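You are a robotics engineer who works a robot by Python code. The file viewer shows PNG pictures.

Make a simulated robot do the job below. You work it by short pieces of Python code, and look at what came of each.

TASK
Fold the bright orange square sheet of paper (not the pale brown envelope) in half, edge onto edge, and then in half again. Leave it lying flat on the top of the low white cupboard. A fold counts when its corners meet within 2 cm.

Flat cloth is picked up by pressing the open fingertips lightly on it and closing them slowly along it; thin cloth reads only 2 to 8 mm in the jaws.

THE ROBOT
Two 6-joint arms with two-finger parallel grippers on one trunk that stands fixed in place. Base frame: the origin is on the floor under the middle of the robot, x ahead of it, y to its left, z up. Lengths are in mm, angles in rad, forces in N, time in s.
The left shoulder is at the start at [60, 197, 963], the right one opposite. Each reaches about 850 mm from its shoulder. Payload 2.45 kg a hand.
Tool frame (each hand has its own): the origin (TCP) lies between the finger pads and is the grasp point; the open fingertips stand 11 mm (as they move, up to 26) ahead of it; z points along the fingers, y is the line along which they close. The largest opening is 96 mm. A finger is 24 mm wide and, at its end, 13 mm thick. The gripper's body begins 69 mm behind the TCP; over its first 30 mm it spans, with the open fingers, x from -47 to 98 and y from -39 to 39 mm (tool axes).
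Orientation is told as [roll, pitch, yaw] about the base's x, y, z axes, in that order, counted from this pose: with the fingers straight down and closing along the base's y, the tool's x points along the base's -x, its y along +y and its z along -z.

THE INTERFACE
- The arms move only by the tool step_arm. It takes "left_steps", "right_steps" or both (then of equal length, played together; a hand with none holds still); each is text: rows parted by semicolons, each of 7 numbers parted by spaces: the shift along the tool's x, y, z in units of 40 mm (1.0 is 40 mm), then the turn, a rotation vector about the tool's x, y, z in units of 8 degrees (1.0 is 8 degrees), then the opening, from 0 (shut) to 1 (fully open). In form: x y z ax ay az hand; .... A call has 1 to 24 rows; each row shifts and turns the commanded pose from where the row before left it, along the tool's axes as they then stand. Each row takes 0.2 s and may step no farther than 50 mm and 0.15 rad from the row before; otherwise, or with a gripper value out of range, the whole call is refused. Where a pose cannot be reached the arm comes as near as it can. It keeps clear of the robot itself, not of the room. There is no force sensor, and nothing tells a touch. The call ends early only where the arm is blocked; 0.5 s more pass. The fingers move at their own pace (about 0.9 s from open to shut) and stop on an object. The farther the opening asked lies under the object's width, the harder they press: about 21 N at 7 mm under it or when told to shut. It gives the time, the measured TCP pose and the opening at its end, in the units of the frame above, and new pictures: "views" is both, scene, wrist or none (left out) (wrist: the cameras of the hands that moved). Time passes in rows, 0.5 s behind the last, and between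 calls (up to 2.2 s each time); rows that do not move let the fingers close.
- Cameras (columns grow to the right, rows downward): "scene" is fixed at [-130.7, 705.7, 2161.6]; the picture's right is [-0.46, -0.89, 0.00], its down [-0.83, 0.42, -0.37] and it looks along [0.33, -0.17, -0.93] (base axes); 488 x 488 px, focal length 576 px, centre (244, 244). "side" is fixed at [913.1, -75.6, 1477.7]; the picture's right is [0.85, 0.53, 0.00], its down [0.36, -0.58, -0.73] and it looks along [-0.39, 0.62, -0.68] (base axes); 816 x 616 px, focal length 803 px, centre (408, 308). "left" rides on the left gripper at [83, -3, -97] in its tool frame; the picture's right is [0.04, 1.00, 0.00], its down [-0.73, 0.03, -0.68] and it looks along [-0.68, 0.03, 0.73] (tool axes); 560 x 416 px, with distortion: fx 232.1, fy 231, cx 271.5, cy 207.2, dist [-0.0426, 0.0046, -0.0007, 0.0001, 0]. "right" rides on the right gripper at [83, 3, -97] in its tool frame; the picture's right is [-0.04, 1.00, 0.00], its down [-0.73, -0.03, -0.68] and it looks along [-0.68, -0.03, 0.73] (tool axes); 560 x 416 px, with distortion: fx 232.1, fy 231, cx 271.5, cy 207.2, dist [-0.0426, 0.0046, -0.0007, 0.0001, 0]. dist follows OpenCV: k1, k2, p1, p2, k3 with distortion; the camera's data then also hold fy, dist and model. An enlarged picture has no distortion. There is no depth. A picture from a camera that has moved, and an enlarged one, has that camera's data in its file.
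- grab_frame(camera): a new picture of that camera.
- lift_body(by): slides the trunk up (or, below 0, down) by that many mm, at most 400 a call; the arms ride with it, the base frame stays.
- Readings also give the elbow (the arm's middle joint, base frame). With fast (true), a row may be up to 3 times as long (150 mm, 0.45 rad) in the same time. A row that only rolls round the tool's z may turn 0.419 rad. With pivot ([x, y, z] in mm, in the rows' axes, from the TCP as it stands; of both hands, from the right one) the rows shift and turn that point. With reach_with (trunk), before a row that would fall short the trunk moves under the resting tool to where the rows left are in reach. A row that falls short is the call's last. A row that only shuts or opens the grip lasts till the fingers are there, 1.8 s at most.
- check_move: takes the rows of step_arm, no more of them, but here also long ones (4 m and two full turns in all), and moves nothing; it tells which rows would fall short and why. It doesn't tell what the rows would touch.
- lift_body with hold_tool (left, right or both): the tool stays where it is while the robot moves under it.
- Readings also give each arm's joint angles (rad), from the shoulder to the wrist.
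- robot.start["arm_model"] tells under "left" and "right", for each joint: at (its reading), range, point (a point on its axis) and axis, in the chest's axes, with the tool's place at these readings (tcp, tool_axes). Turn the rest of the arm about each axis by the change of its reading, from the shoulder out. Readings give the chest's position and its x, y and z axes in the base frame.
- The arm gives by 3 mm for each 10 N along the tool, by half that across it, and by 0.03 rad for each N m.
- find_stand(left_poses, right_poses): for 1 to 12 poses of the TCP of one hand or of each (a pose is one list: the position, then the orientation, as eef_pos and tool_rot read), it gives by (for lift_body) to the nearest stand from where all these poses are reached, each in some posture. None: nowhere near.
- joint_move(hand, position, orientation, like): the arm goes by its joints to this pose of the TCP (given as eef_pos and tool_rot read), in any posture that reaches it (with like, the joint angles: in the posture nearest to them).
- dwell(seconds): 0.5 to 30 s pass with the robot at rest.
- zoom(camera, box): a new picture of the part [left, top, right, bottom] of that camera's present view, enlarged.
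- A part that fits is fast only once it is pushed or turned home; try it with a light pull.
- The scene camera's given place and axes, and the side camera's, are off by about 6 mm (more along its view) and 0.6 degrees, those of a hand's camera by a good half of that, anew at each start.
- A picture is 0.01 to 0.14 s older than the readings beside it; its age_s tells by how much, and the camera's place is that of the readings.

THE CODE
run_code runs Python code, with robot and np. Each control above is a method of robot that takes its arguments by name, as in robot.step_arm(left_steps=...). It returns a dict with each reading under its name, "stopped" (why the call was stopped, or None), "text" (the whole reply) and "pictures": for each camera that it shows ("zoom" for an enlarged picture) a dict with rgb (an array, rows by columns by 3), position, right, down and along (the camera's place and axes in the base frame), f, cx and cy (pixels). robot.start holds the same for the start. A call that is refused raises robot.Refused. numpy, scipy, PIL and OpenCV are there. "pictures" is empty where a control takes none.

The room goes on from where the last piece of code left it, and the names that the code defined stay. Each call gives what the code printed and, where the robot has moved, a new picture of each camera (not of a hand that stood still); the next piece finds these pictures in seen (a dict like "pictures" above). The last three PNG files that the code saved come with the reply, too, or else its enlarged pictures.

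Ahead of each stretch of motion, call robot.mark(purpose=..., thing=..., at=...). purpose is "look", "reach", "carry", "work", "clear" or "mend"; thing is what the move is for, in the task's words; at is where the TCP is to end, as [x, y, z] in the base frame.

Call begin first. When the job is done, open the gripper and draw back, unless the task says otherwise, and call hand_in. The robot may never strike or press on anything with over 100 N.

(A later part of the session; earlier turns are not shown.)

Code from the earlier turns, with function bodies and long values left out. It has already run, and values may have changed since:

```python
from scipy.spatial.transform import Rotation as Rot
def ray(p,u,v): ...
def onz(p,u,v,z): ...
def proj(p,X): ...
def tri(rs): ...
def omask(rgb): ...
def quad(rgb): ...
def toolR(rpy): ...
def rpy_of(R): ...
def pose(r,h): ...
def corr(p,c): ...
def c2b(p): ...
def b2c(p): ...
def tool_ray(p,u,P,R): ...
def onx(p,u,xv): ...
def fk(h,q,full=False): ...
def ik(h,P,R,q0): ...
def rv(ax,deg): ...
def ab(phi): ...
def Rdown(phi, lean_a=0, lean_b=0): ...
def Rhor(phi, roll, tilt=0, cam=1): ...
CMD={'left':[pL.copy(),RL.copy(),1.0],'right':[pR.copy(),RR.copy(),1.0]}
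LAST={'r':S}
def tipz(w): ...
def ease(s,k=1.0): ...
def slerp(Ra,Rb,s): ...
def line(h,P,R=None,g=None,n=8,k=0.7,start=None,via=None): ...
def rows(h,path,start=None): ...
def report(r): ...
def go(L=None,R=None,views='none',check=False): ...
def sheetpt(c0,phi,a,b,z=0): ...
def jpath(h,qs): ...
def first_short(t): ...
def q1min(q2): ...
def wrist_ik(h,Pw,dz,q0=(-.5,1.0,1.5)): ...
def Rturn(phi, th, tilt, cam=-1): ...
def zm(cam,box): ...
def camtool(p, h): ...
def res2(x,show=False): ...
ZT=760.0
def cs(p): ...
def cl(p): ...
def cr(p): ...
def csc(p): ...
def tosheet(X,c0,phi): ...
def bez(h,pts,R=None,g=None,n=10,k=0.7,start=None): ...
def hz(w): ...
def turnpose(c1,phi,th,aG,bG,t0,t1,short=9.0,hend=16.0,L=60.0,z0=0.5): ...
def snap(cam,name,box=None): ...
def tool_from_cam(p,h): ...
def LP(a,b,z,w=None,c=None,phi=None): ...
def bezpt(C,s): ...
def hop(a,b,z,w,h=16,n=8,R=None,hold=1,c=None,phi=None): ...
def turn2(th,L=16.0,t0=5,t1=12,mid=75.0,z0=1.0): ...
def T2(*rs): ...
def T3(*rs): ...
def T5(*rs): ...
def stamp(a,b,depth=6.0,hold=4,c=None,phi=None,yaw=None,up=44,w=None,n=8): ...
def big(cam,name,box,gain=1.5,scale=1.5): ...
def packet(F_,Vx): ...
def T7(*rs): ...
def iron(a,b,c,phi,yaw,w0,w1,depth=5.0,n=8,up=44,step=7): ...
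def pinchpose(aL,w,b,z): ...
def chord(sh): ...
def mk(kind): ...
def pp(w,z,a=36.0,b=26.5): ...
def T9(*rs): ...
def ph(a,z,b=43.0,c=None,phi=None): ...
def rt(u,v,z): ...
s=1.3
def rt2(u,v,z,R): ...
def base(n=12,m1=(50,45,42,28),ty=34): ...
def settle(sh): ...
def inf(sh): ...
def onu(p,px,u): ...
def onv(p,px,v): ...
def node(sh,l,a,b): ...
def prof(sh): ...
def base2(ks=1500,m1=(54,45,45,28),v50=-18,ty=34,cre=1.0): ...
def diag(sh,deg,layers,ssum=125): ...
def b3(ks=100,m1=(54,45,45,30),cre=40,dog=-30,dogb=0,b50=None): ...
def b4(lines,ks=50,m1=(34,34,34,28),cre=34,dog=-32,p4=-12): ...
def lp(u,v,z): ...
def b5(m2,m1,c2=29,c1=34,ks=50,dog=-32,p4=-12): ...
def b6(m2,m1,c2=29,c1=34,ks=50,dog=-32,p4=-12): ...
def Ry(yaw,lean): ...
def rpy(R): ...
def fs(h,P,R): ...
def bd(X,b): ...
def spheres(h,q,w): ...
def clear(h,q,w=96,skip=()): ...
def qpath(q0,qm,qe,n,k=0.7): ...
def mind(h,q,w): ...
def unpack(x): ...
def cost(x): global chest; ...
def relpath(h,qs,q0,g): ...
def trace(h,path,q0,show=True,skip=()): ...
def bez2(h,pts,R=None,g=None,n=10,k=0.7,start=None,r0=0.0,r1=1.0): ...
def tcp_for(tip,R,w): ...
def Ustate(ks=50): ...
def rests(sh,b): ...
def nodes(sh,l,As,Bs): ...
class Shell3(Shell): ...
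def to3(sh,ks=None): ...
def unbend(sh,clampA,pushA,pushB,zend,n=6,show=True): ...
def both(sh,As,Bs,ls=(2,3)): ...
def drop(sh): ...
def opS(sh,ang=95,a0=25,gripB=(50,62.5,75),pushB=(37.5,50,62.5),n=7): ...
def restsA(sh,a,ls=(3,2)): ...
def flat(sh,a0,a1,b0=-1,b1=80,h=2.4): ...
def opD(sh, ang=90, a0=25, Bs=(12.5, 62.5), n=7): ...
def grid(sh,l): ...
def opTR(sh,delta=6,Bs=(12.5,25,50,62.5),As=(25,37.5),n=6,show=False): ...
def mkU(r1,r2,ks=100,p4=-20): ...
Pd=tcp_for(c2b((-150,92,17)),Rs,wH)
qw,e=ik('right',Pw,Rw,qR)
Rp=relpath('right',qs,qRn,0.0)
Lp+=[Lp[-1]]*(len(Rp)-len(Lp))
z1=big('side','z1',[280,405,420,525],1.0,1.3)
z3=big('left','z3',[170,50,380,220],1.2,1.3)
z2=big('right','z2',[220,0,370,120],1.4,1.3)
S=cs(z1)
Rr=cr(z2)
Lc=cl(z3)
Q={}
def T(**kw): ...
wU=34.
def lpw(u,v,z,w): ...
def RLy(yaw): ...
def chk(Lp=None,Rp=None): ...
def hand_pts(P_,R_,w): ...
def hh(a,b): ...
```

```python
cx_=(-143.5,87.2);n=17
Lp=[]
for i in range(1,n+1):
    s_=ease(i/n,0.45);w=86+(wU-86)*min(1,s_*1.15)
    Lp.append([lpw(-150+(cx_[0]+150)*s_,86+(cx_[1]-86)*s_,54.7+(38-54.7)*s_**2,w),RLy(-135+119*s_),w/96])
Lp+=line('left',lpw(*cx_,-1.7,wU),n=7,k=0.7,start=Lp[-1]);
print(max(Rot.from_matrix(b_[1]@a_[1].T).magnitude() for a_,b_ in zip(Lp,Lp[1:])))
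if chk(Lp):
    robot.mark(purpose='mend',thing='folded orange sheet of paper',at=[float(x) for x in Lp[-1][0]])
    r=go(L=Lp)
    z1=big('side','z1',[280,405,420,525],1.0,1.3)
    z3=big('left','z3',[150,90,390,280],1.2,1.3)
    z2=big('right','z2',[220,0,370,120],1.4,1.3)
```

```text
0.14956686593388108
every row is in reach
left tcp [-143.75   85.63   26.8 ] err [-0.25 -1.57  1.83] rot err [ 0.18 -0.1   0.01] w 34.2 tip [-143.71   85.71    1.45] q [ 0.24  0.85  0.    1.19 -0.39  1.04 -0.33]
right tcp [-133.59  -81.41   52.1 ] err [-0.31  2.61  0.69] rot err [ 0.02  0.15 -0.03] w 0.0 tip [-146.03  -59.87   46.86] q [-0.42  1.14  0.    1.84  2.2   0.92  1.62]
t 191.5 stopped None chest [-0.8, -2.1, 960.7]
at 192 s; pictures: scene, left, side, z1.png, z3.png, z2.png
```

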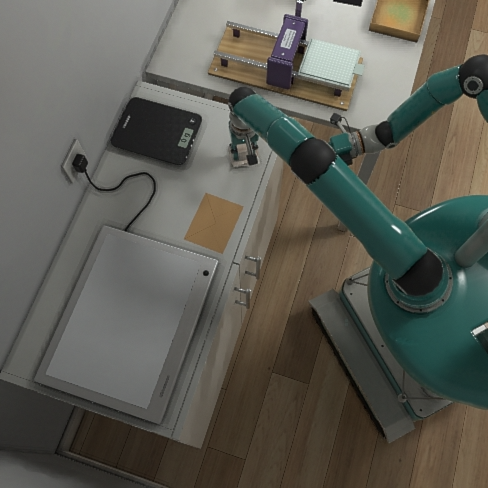

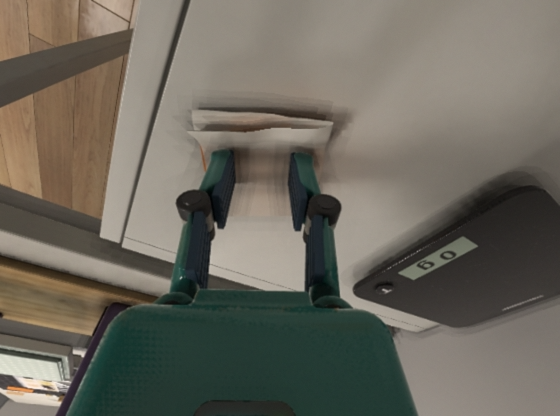

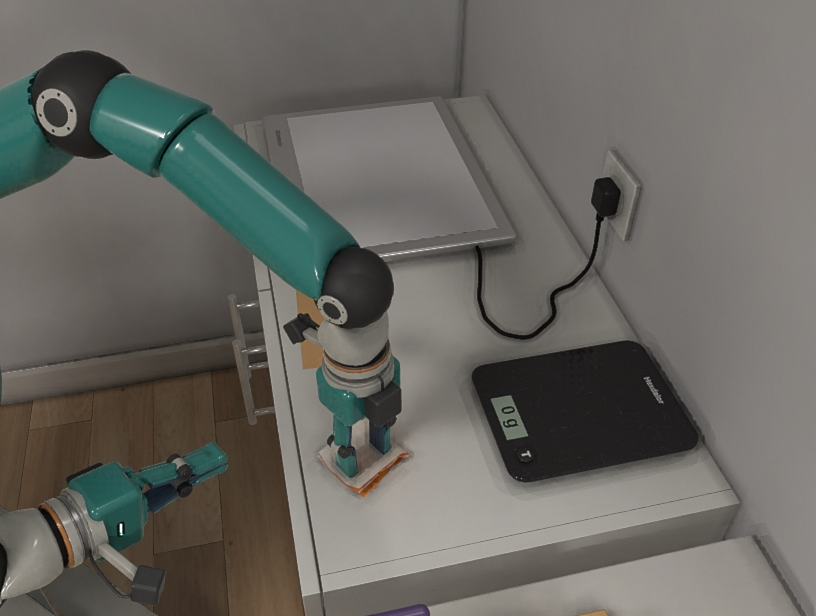

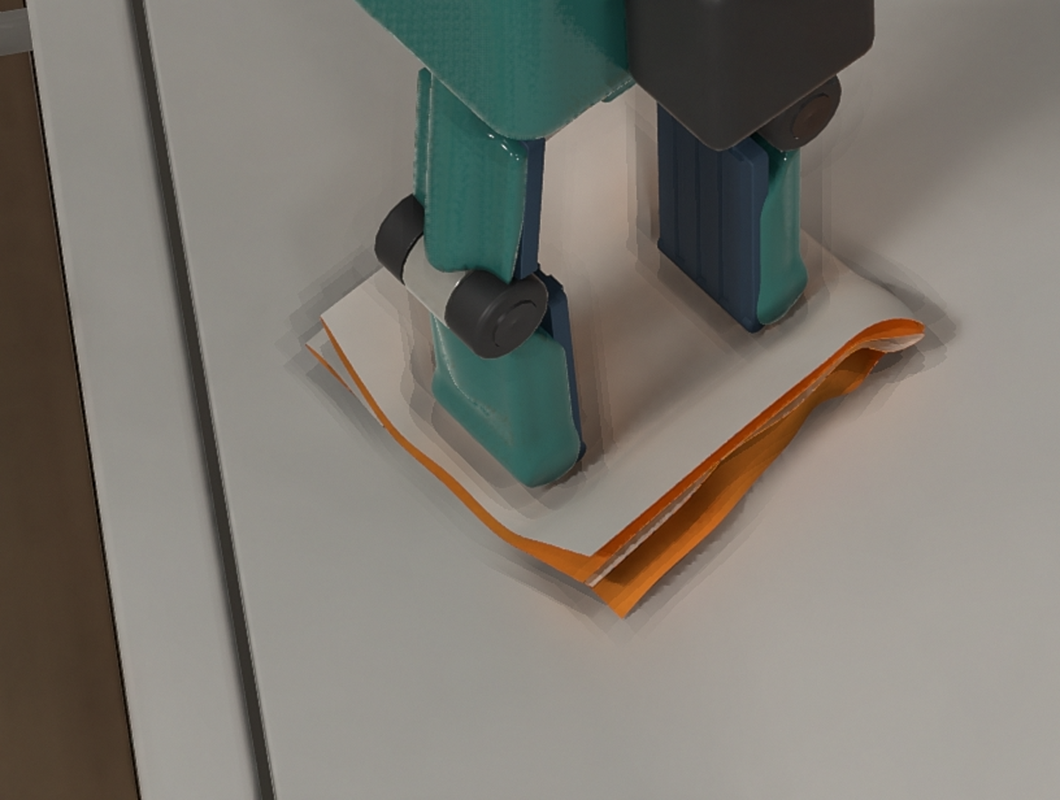

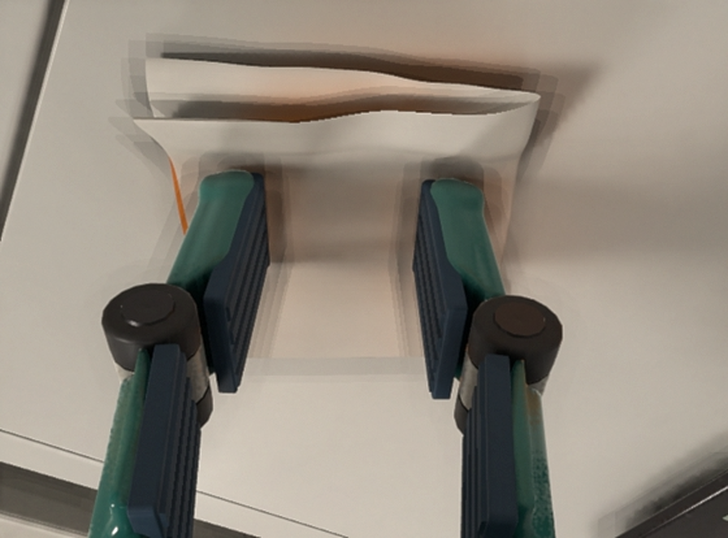

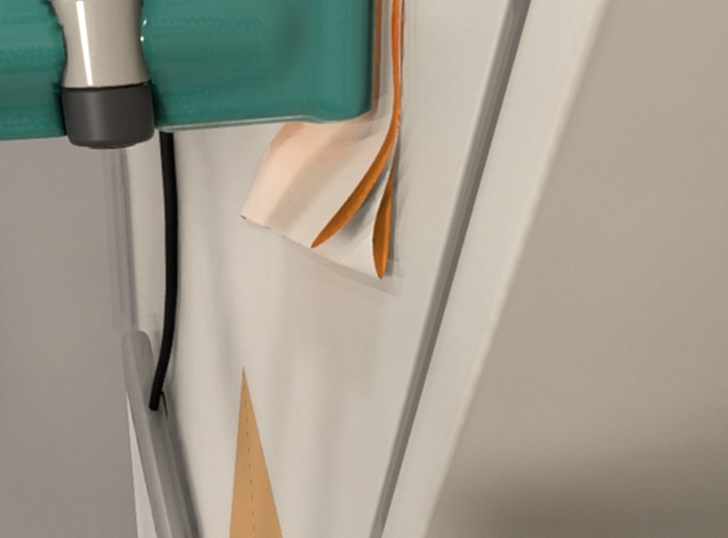

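```python
S=cs(z1);Rr=cr(z2);Lc=cl(z3);Q={}
pL,RLm=pose(LAST['r'],'left');pLc=b2c(pL)
def inhand(x): 
    d=(c2b(x)-pL);return np.round([d@RLm[:,0],d@RLm[:,1],x[2]],1)
for k,kw in {'rear up':dict(S=(321,318),L=(133,117),R=(313,247)),'rear low':dict(S=(306,346),L=(147,58),R=(383,279)),'vertex':dict(L=(541,96),R=(242,214))}.items():
    Q[k],e=T(**kw);print(k,np.round(Q[k],1),e,inhand(Q[k]))
for k,px,zs in [('P4',(624,618),(2,6,10)),('P1',(592,556),(12,15,18)),('crease',(924,328),(10,13,16))]:
    print(k,[inhand(b2c(onz(S,px[0]/s,px[1]/s,ZT+z))).tolist() for z in zs])
for px in [(260,358),(420,360)]: print('front edge',[inhand(b2c(onz(Lc,px[0]/s,px[1]/s,ZT+z))).tolist() for z in (12,15,18)])
```

```text
rear up [-150.7   38.    16.3] [0.8 1.1 0.6] [ 29.1 -38.4  16.3]
rear low [-155.9   35.3    3. ] [0.7 0.9 0.4] [ 35.  -38.3   3. ]
vertex [-191.1   99.    14.4] [1.1 1.1] [35.1 34.5 14.4]
P4 [[-39.0, -31.8, 2.0], [-41.2, -33.4, 6.0], [-43.4, -35.0, 10.0]]
P1 [[-32.5, -32.3, 12.0], [-34.1, -33.5, 15.0], [-35.8, -34.7, 18.0]]
crease [[-33.4, 36.1, 10.0], [-35.1, 34.6, 13.0], [-36.8, 33.0, 16.0]]
front edge [[-35.8, -21.4, 12.0], [-32.7, -20.8, 15.0], [-29.7, -20.2, 18.0]]
front edge [[-34.6, 19.6, 12.0], [-31.6, 19.1, 15.0], [-28.5, 18.7, 18.0]]
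at 192 s; pictures: none, as the robot has not moved
```

```python
Lp=bez2('left',[lpw(-137,55,-1.7,wU),lpw(-130,15.5,-1.7,wU)],RLy(41.6),n=13,k=0.7,r1=0.85)
R5=Rturn(32,180,6)
Rp=bez2('right',[rt2(-160,-48,34,R5)],R5,n=13,k=0.7)
print([hh(a_,b_) for a_,b_ in zip(Lp,Rp)]);_=trace('right',Rp[-1:],qw)
if chk(Lp,Rp):
    robot.mark(purpose='mend',thing='folded orange sheet of paper',at=[float(x) for x in Lp[-1][0]])
    r=go(L=Lp,R=Rp)
    z1=big('side','z1',[230,415,380,545],1.0,1.3)
    z3=big('left','z3',[150,90,390,280],1.2,1.3)
    z2=big('right','z2',[200,0,370,150],1.4,1.3)
```

```text
[104, 100, 94, 86, 75, 64, 57, 53, 49, 46, 45, 45, 43]
[479. 241. 797.] [-0.41  1.27  0.    1.74  2.17  1.05  1.61] e0 step 24 0.110 dq 0.12 (36, 'table', 'arm')
every row is in reach
left tcp [-130.5    16.72   26.5 ] err [-0.5   1.22  1.53] rot err [ 0.28 -0.19 -0.  ] w 34.2 tip [-130.42   16.85    1.15] q [ 0.14  0.73  0.    1.51 -0.45  0.89  0.87]
right tcp [-146.78  -67.02   36.7 ] err [-0.48  2.9  -0.02] rot err [ 0.04 -0.18 -0.36] w 0.0 tip [-160.03  -45.5    34.02] q [-0.42  1.26  0.    1.74  2.19  1.04  1.61]
t 194.7 stopped None chest [-0.6, -1.9, 960.6]
at 195 s; pictures: scene, right, left, side, z1.png, z3.png, z2.png
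```

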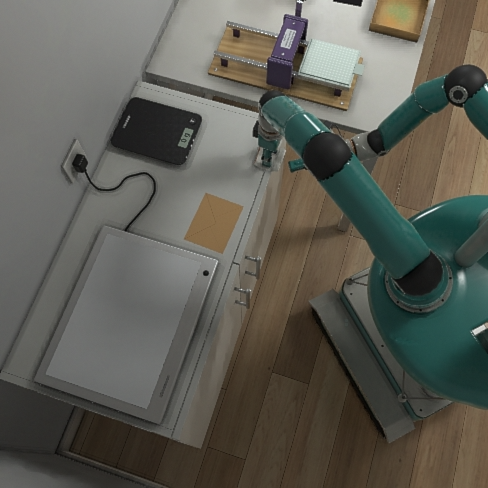

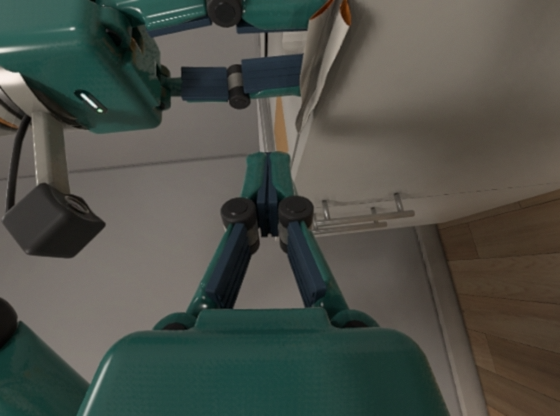

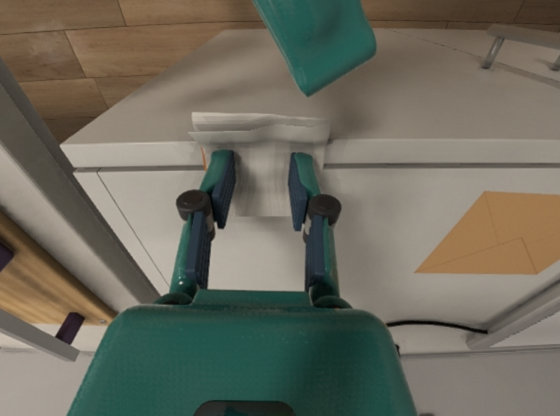

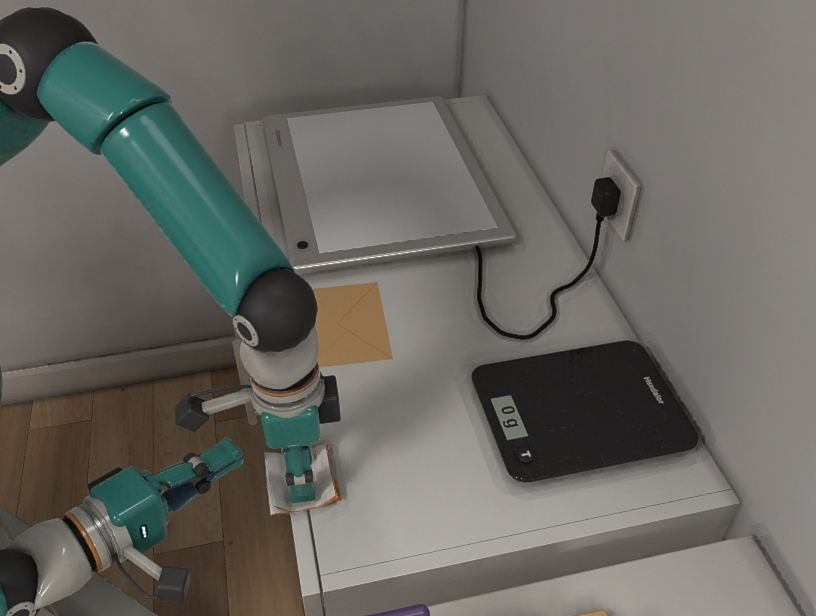

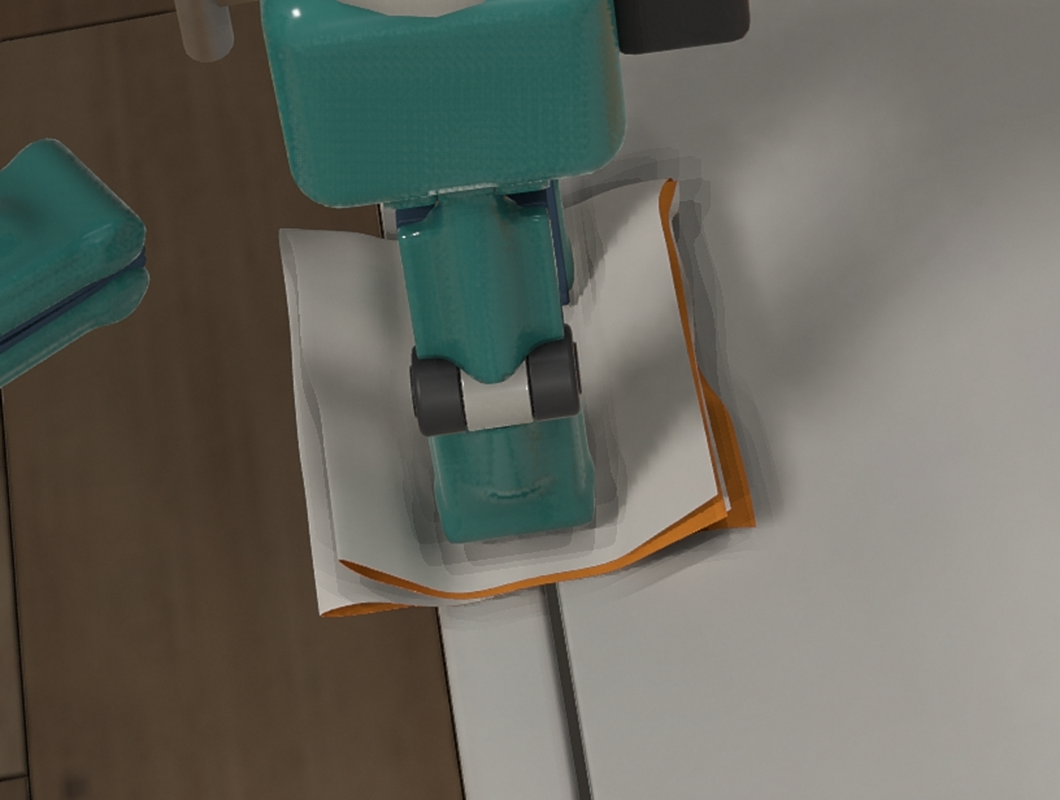

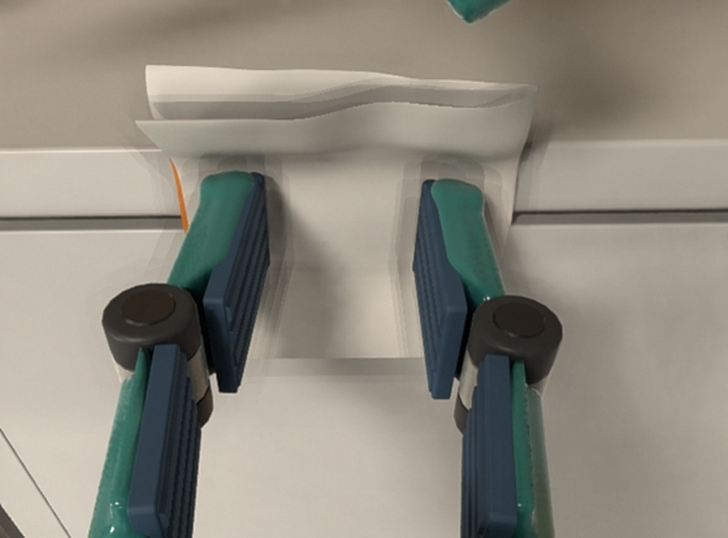

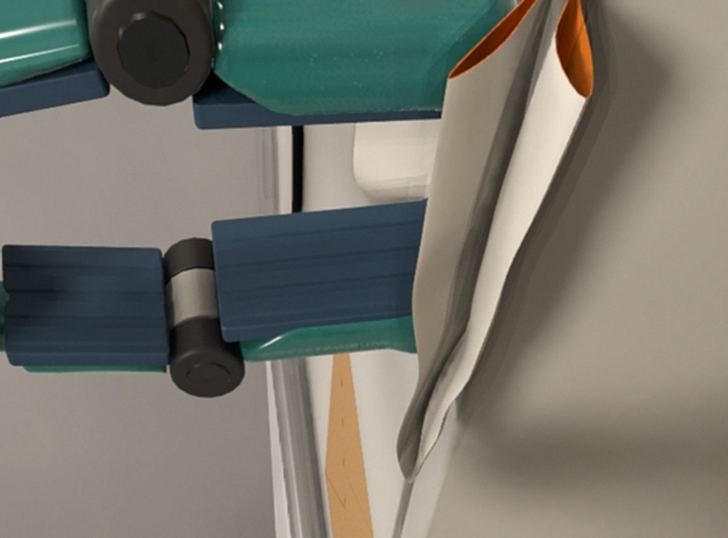

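```python
S=cs(z1);Rr=cr(z2);Lc=cl(z3);Q={}
for k,kw in {'rear up':dict(S=(339,560),L=(135,121),R=(449,77)),'rear low':dict(S=(319,614),L=(146,66),R=(588,97)),'vertex':dict(S=(280,229),L=(538,87),R=(409,480))}.items():
    Q[k],e=T(**kw);print(k,np.round(Q[k],1),e)
print('kink',np.round(b2c(onz(S,455/s,596/s,ZT+0)),1))
```

```text
rear up [-95.9 -15.7  16.1] [0.7 0.6 0.6]
rear low [-95.6 -20.4   2. ] [0.5 0.6 0.6]
vertex [-168.3  -18.7   11.2] [0.9 0.8 0.6]
kink [-95.4   2.4   0. ]
at 195 s; pictures: none, as the robot has not moved
```

```python
R5=Rturn(33,180,6)
Rp=bez2('right',[rt2(-168,-14,36,R5),rt2(-169,-10,32,R5),rt2(-169,-11,6,R5)],R5,n=11,k=0.7)
Lp=line('left',lpw(-130,14.0,-1.7,wU),n=3);Lp+=[Lp[-1]]*8
print([hh(a_,b_) for a_,b_ in zip(Lp,Rp)]);print([clear('right',q,0,('cupboard',))[0] for q in trace('right',Rp,qw,show=False)])
if chk(Lp,Rp):
    robot.mark(purpose='mend',thing='folded orange sheet of paper',at=[float(x) for x in Rp[-1][0]])
    r=go(L=Lp,R=Rp)
    z1=big('side','z1',[230,415,380,545],1.0,1.3)
    z3=big('left','z3',[150,60,390,250],1.2,1.3)
    z2=big('right','z2',[200,0,410,200],1.4,1.3)
```

```text
[38, 31, 23, 17, 12, 9, 8, 9, 9, 10, 11]
[36, 37, 38, 39, 38, 36, 34, 31, 28, 25, 24]
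every row is in reach
left tcp [-131.01   13.4    27.2 ] err [-1.01 -0.6   2.23] rot err [ 0.16 -0.18 -0.  ] w 34.2 tip [-130.93   13.47    1.85] q [ 0.14  0.73  0.    1.52 -0.45  0.89  0.87]
right tcp [-154.53  -30.3    11.4 ] err [0.39 2.38 2.68] rot err [ 0.23 -0.05 -0.22] w 0.0 tip [-168.21   -9.04    8.82] q [-0.43  1.4   0.    1.51  2.13  0.99  1.7 ]
t 197.3 stopped None chest [-0.7, -2.0, 960.6]
at 197 s; pictures: scene, right, side, z1.png, z3.png, z2.png
```

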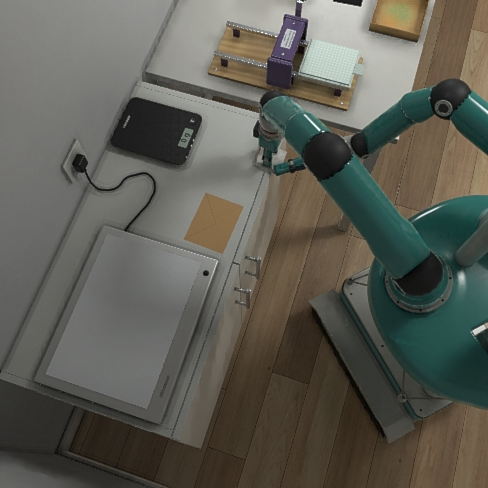

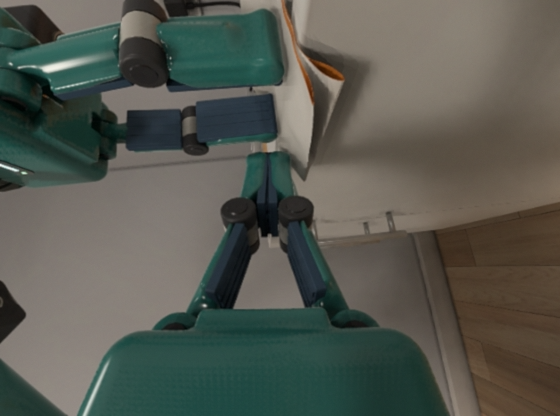

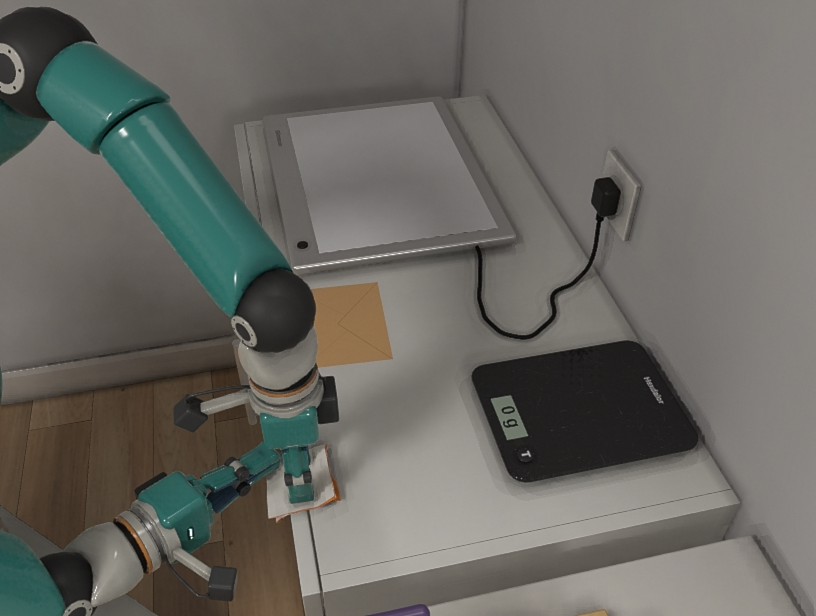

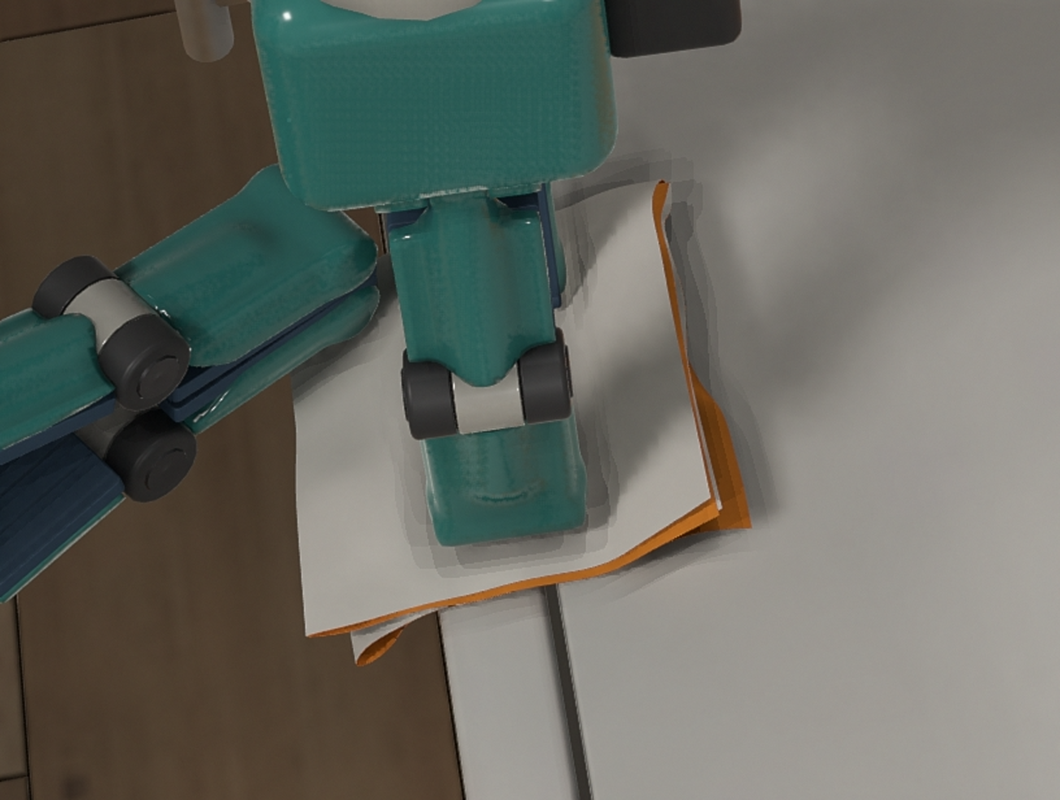

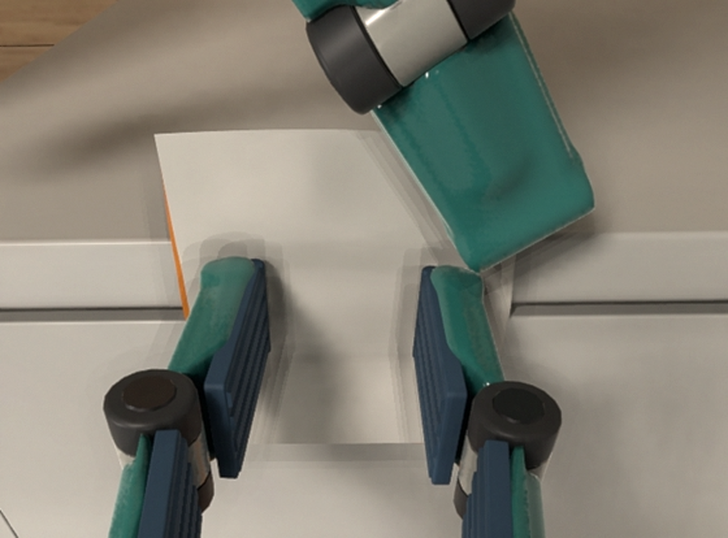

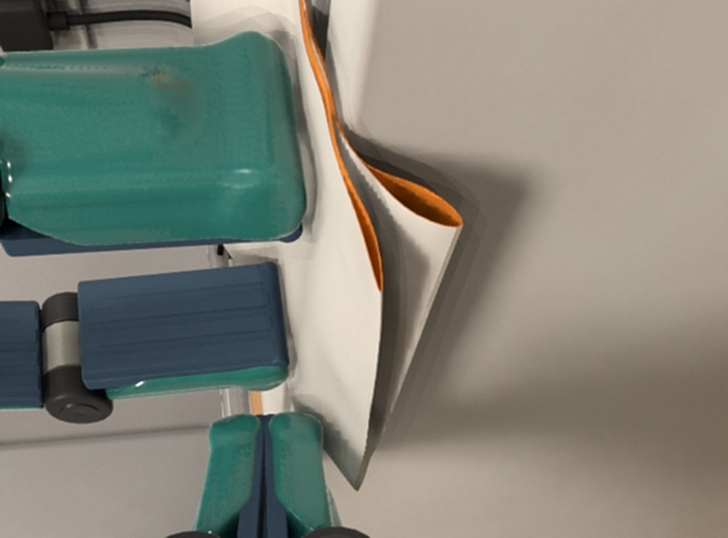

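```python
S=cs(z1);Rr=cr(z2);Lc=cl(z3);Q={}
for k,kw in {'rear up':dict(S=(306,636),L=(155,134),R=(380,292)),'rear low':dict(S=(358,666),R=(462,226))}.items():
    Q[k],e=T(**kw);print(k,np.round(Q[k],1),e,np.degrees(np.arctan2(Q[k][2]+0.5,1.5-Q[k][1])))
for u in (-167,-169,-171):
    x=onu(Rr,(359,490),u);print('vertex',np.round(x,1),np.hypot(x[1]-1.5,x[2]+1),np.degrees(np.arctan2(x[2]+1,1.5-x[1])))
```

```text
rear up [-94.3 -23.5  -2.2] [1. 1. 0.] -3.8098048540228127
rear low [-94.4 -15.3 -12.9] [0.2 0.2] -36.459288814707016
vertex [-167.   -19.3  -12.5] 23.796863503814954 -28.987607140105933
vertex [-169.   -18.6  -13. ] 23.38741482165094 -30.78222289184778
vertex [-171.   -17.9  -13.4] 23.001714201043907 -32.63889831408679
at 197 s; pictures: none, as the robot has not moved
```

```python
R6=Rturn(17,180,8)
Rp=bez2('right',[rt2(-165,-11,3.5,R5),rt2(-140,-11,4.5,Rturn(25,180,7)),rt2(-115,-10,4.5,R6)],R6,n=10,k=0.6)
print([hh(CMD['left'],b_) for b_ in Rp]);print([clear('right',q,0,('cupboard',)) for q in trace('right',Rp,qw,show=False)])
if chk(None,Rp):
    robot.mark(purpose='mend',thing='folded orange sheet of paper',at=[float(x) for x in Rp[-1][0]])
    r=go(R=Rp)
    z1=big('side','z1',[230,415,380,545],1.0,1.3)
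    z3=big('left','z3',[150,60,390,250],1.2,1.3)
    z2=big('right','z2',[200,80,380,240],1.4,1.3)
```

```text
[11, 10, 10, 11, 13, 16, 14, 11, 9, 8]
[(26, 'table', 'arm'), (28, 'table', 'cam'), (26, 'table', 'cam'), (23, 'table', 'cam'), (20, 'table', 'cam'), (15, 'table', 'cam'), (11, 'table', 'cam'), (8, 'table', 'cam'), (5, 'table', 'cam'), (3, 'table', 'cam')]
every row is in reach
left tcp [-130.87   13.12   27.1 ] err [-0.87 -0.88  2.13] rot err [ 0.51 -0.09 -0.06] w 34.1 tip [-130.83   13.35    1.74] q [ 0.14  0.72  0.    1.52 -0.46  0.89  0.87]
right tcp [-107.79  -32.2     9.5 ] err [-0.32  2.42  1.38] rot err [-0.17 -0.05 -0.15] w 0.0 tip [-115.09   -8.11    5.88] q [-0.44  1.34  0.    1.66  2.51  1.01  1.49]
t 199.6 stopped None chest [-0.7, -2.0, 960.5]
at 200 s; pictures: scene, right, side, z1.png, z3.png, z2.png
```

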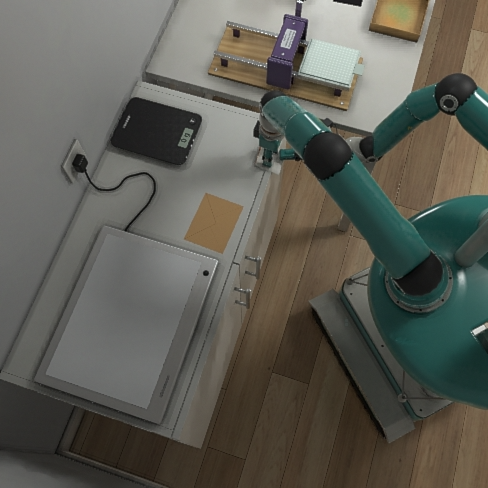

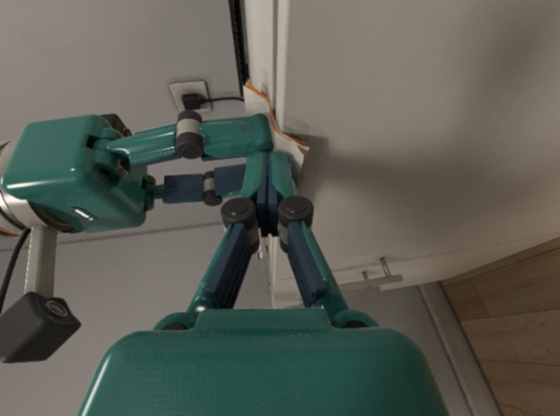

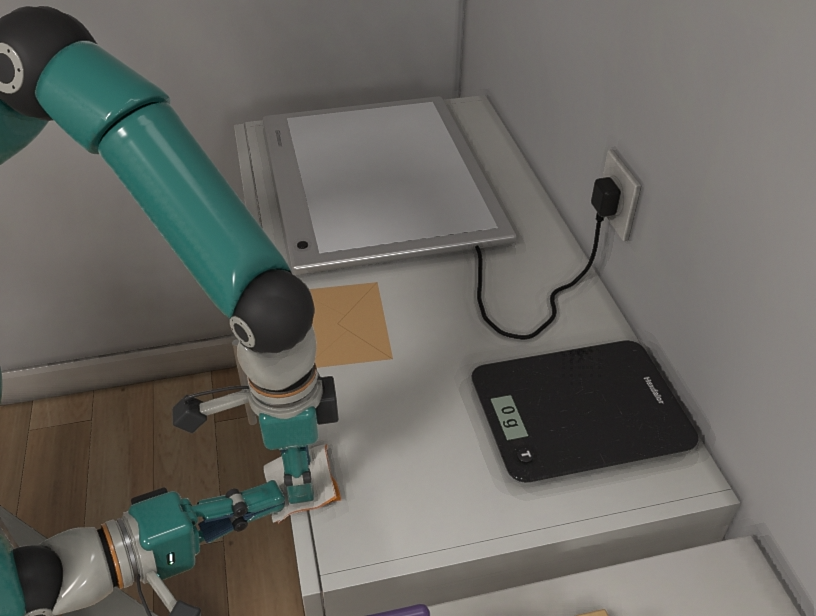

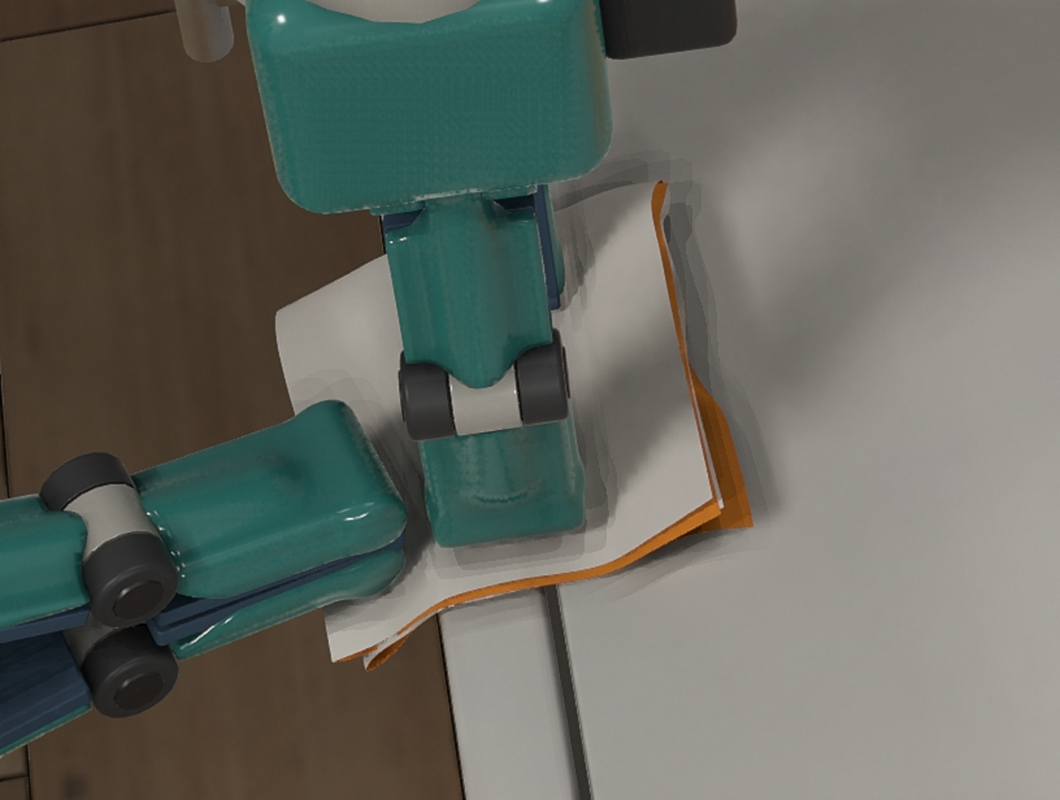

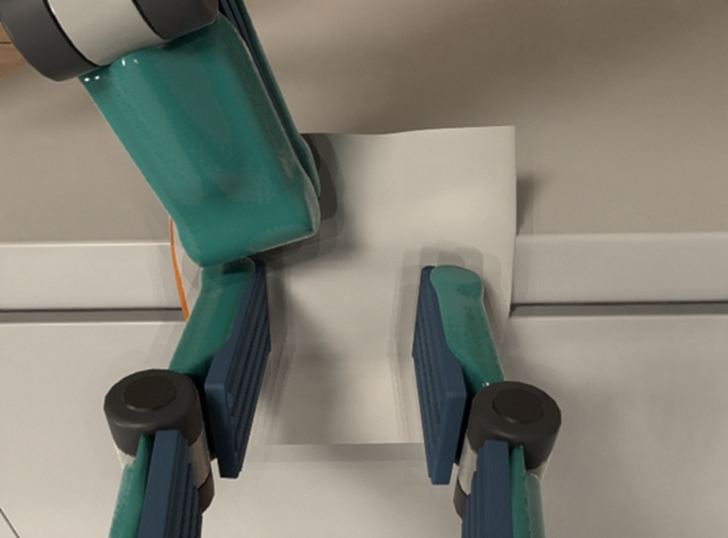

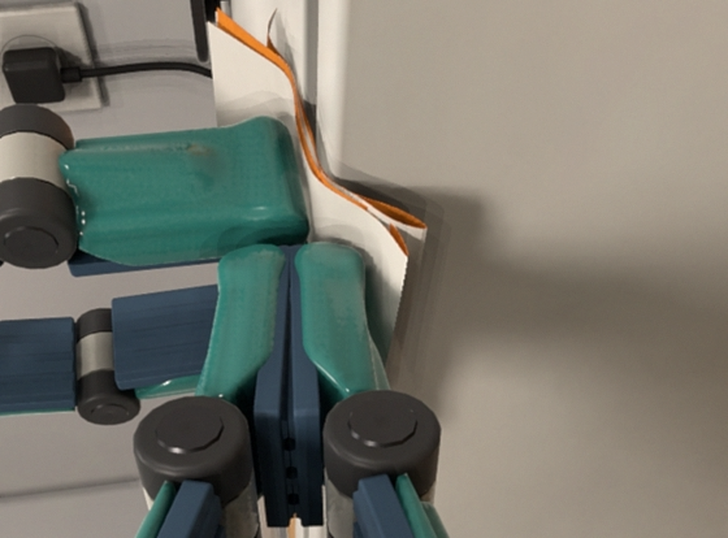

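```python
S=cs(z1);Rr=cr(z2);Lc=cl(z3);Q={}
for k,kw in {'rear up':dict(S=(331,661),R=(408,257)),'rear low':dict(S=(367,670),R=(427,228))}.items():
    Q[k],e=T(**kw);print(k,np.round(Q[k],1),e,np.degrees(np.arctan2(Q[k][2]+0.5,1.5-Q[k][1])))
R7=Rturn(26,180,10)
Rp=bez2('right',[rt2(-118,-24,12,R6),rt2(-146,-58,34,R7)],R7,n=7,k=0.7)
print([hh(CMD['left'],b_) for b_ in Rp]);print([clear('right',q,0,('cupboard',))[0] for q in trace('right',Rp,qw,show=False)])
if chk(None,Rp):
    robot.mark(purpose='clear',thing='folded orange sheet of paper',at=[float(x) for x in Rp[-1][0]])
    r=go(R=Rp)
    z1=big('side','z1',[230,415,380,545],1.0,1.3)
    z3=big('left','z3',[150,60,390,250],1.2,1.3)
    z2=big('right','z2',[220,0,390,160],1.4,1.3)
```

```text
rear up [-93.7 -19.3  -9.4] [0.2 0.2] -23.168672231209445
rear low [-93.5 -13.8 -13.6] [0.1 0.1] -40.591298920684686
[11, 15, 22, 32, 41, 48, 45]
[4, 7, 12, 19, 28, 36, 41]
every row is in reach
left tcp [-130.94   13.05   27.1 ] err [-0.94 -0.95  2.13] rot err [ 0.51 -0.09 -0.06] w 34.1 tip [-130.9    13.28    1.74] q [ 0.14  0.72  0.    1.52 -0.46  0.89  0.87]
right tcp [-134.44  -79.43   39.9 ] err [0.34 1.58 1.39] rot err [ 0.27  0.32 -0.21] w 0.0 tip [-145.35  -56.87   35.65] q [-0.43  1.2   0.    1.86  2.35  1.01  1.52]
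t 201.4 stopped None chest [-0.7, -1.9, 960.5]
at 201 s; pictures: scene, right, side, z1.png, z3.png, z2.png
```

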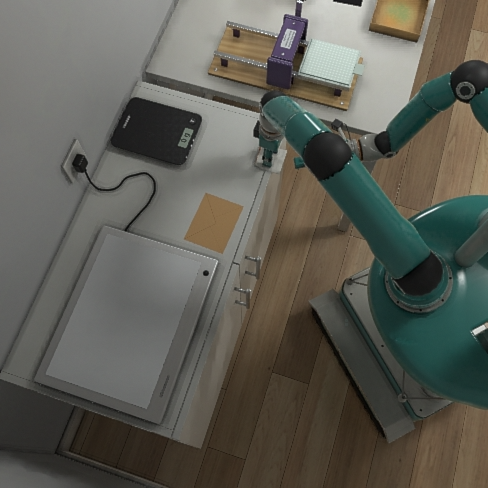

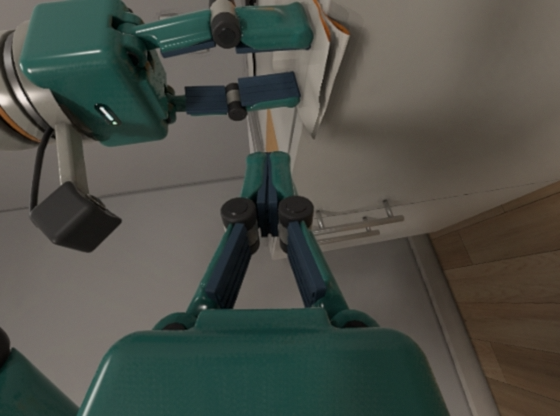

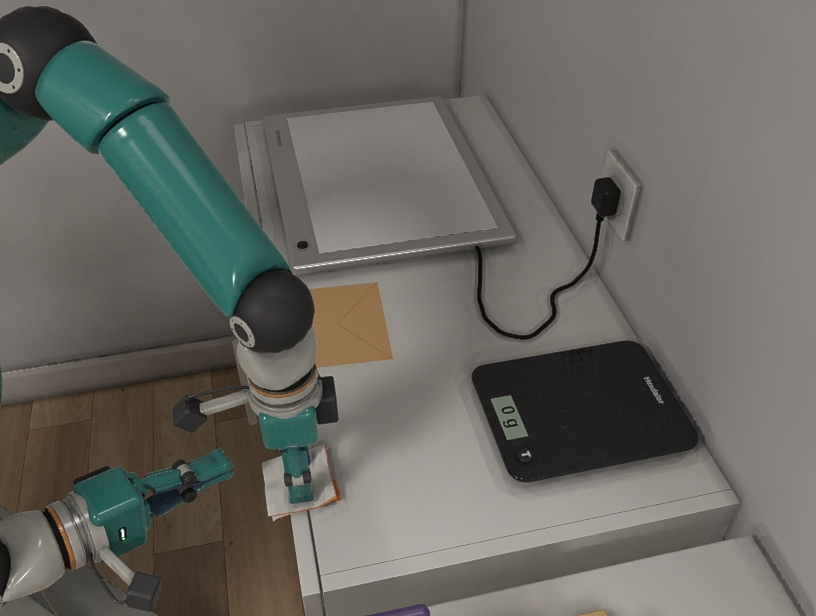

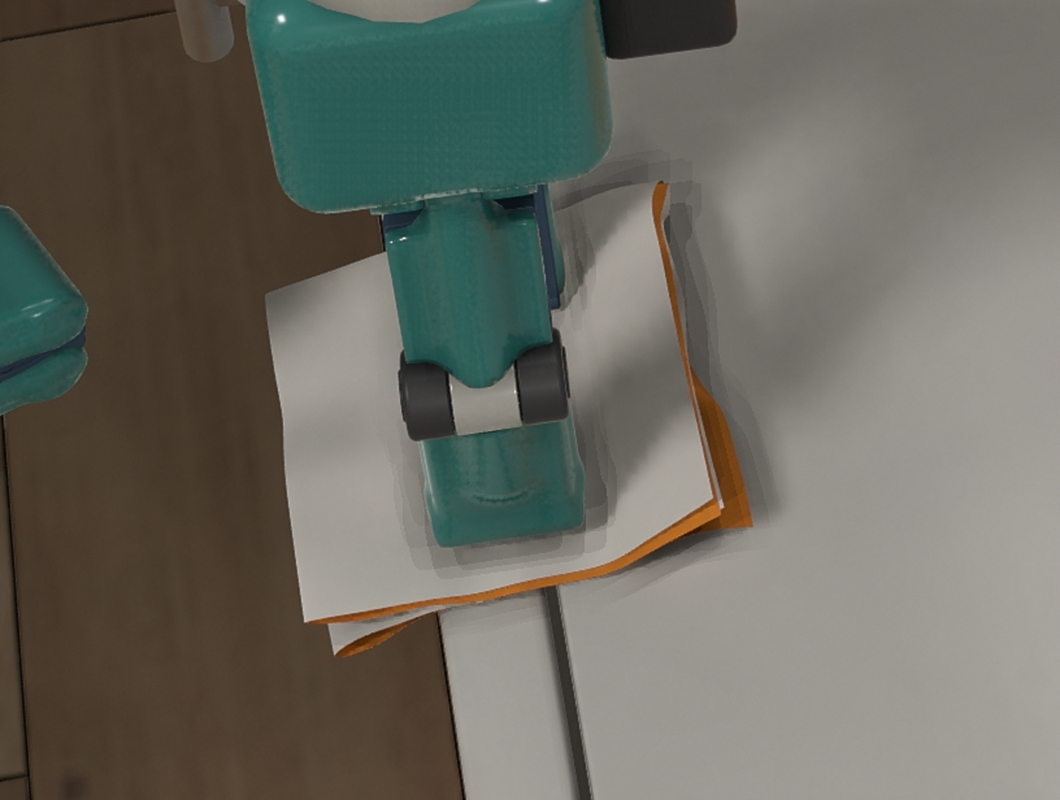

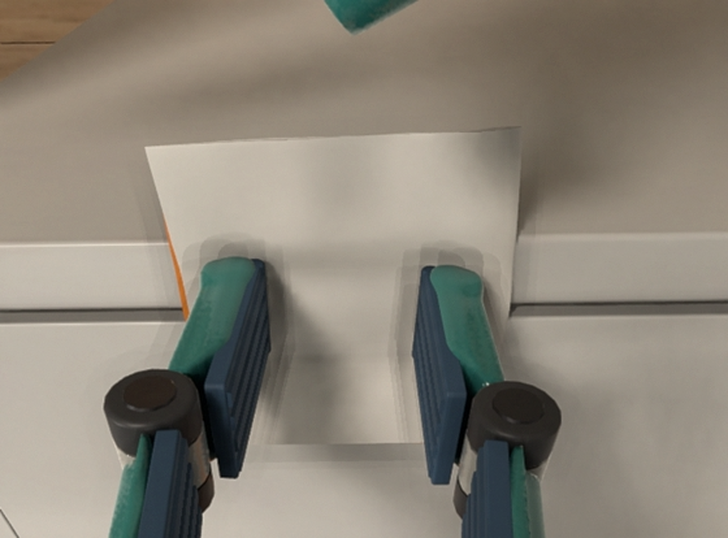

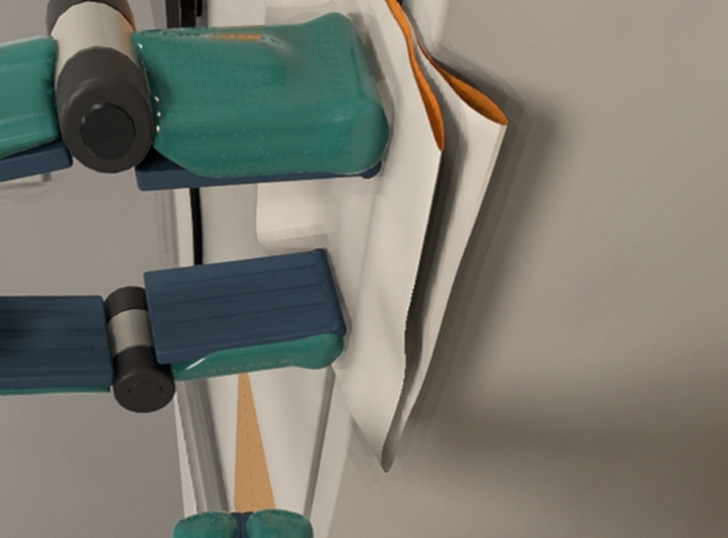

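```python
S=cs(z1);Rr=cr(z2);Lc=cl(z3);Q={}
for k,kw in {'rear up':dict(S=(304,622),L=(145,147),R=(441,151)),'rear low':dict(S=(335,657),R=(507,125)),'vertex':dict(S=(265,295),L=(520,127),R=(387,471))}.items():
    Q[k],e=T(**kw);print(k,np.round(Q[k],1),e,np.degrees(np.arctan2(Q[k][2]+0.5,1.5-Q[k][1])))
pL,RLm=pose(LAST['r'],'left')
for k,px,zs in [('P4',(753,526),(2,5,8)),('P1',(713,497),(12,15,18)),('crease',(664,182),(8,11,14))]:
    print(k,[inhand(b2c(onz(S,px[0]/s,px[1]/s,ZT+z))).tolist() for z in zs])
print('front kink',inhand(b2c(onz(S,615/s,566/s,ZT+2))))
```

```text
rear up [-94.3 -23.2   2.1] [0.8 1.  0.4] 6.128796351826204
rear low [-94.  -18.6  -8.9] [0.1 0.1] -22.596154944341652
vertex [-166.7  -23.4   -4.7] [0.9 1.  0.1] -9.56752999582414
P4 [[-41.8, -32.1, 2.0], [-41.8, -34.1, 5.0], [-41.7, -36.1, 8.0]]
P1 [[-35.7, -32.1, 12.0], [-35.7, -34.2, 15.0], [-35.8, -36.2, 18.0]]
crease [[-33.7, 37.5, 8.0], [-33.7, 35.2, 11.0], [-33.7, 32.9, 14.0]]
front kink [-18.2 -36.1   2. ]
at 201 s; pictures: none, as the robot has not moved
```

```python
Lp=line('left',lpw(-136,66,-1.7,wU),n=8,k=0.8)
if chk(Lp):
    robot.mark(purpose='mend',thing='folded orange sheet of paper',at=[float(x) for x in Lp[-1][0]])
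    r=go(L=Lp)
    z1=big('side','z1',[270,410,420,540],1.0,1.3)
    z3=big('left','z3',[150,60,390,250],1.2,1.3)
```

```text
every row is in reach
left tcp [-136.46   63.98   27.2 ] err [-0.46 -2.02  2.23] rot err [ 0.28 -0.19 -0.06] w 34.1 tip [-136.37   64.1     1.84] q [ 0.2   0.81  0.    1.29 -0.41  1.    0.74]
right tcp [-134.36  -79.36   39.8 ] err [0.41 1.65 1.29] rot err [ 0.27  0.32 -0.21] w 0.0 tip [-145.28  -56.8    35.55] q [-0.43  1.2   0.    1.85  2.34  1.01  1.52]
t 203.4 stopped None chest [-0.7, -2.1, 960.5]
at 203 s; pictures: scene, left, side, z1.png, z3.png
```

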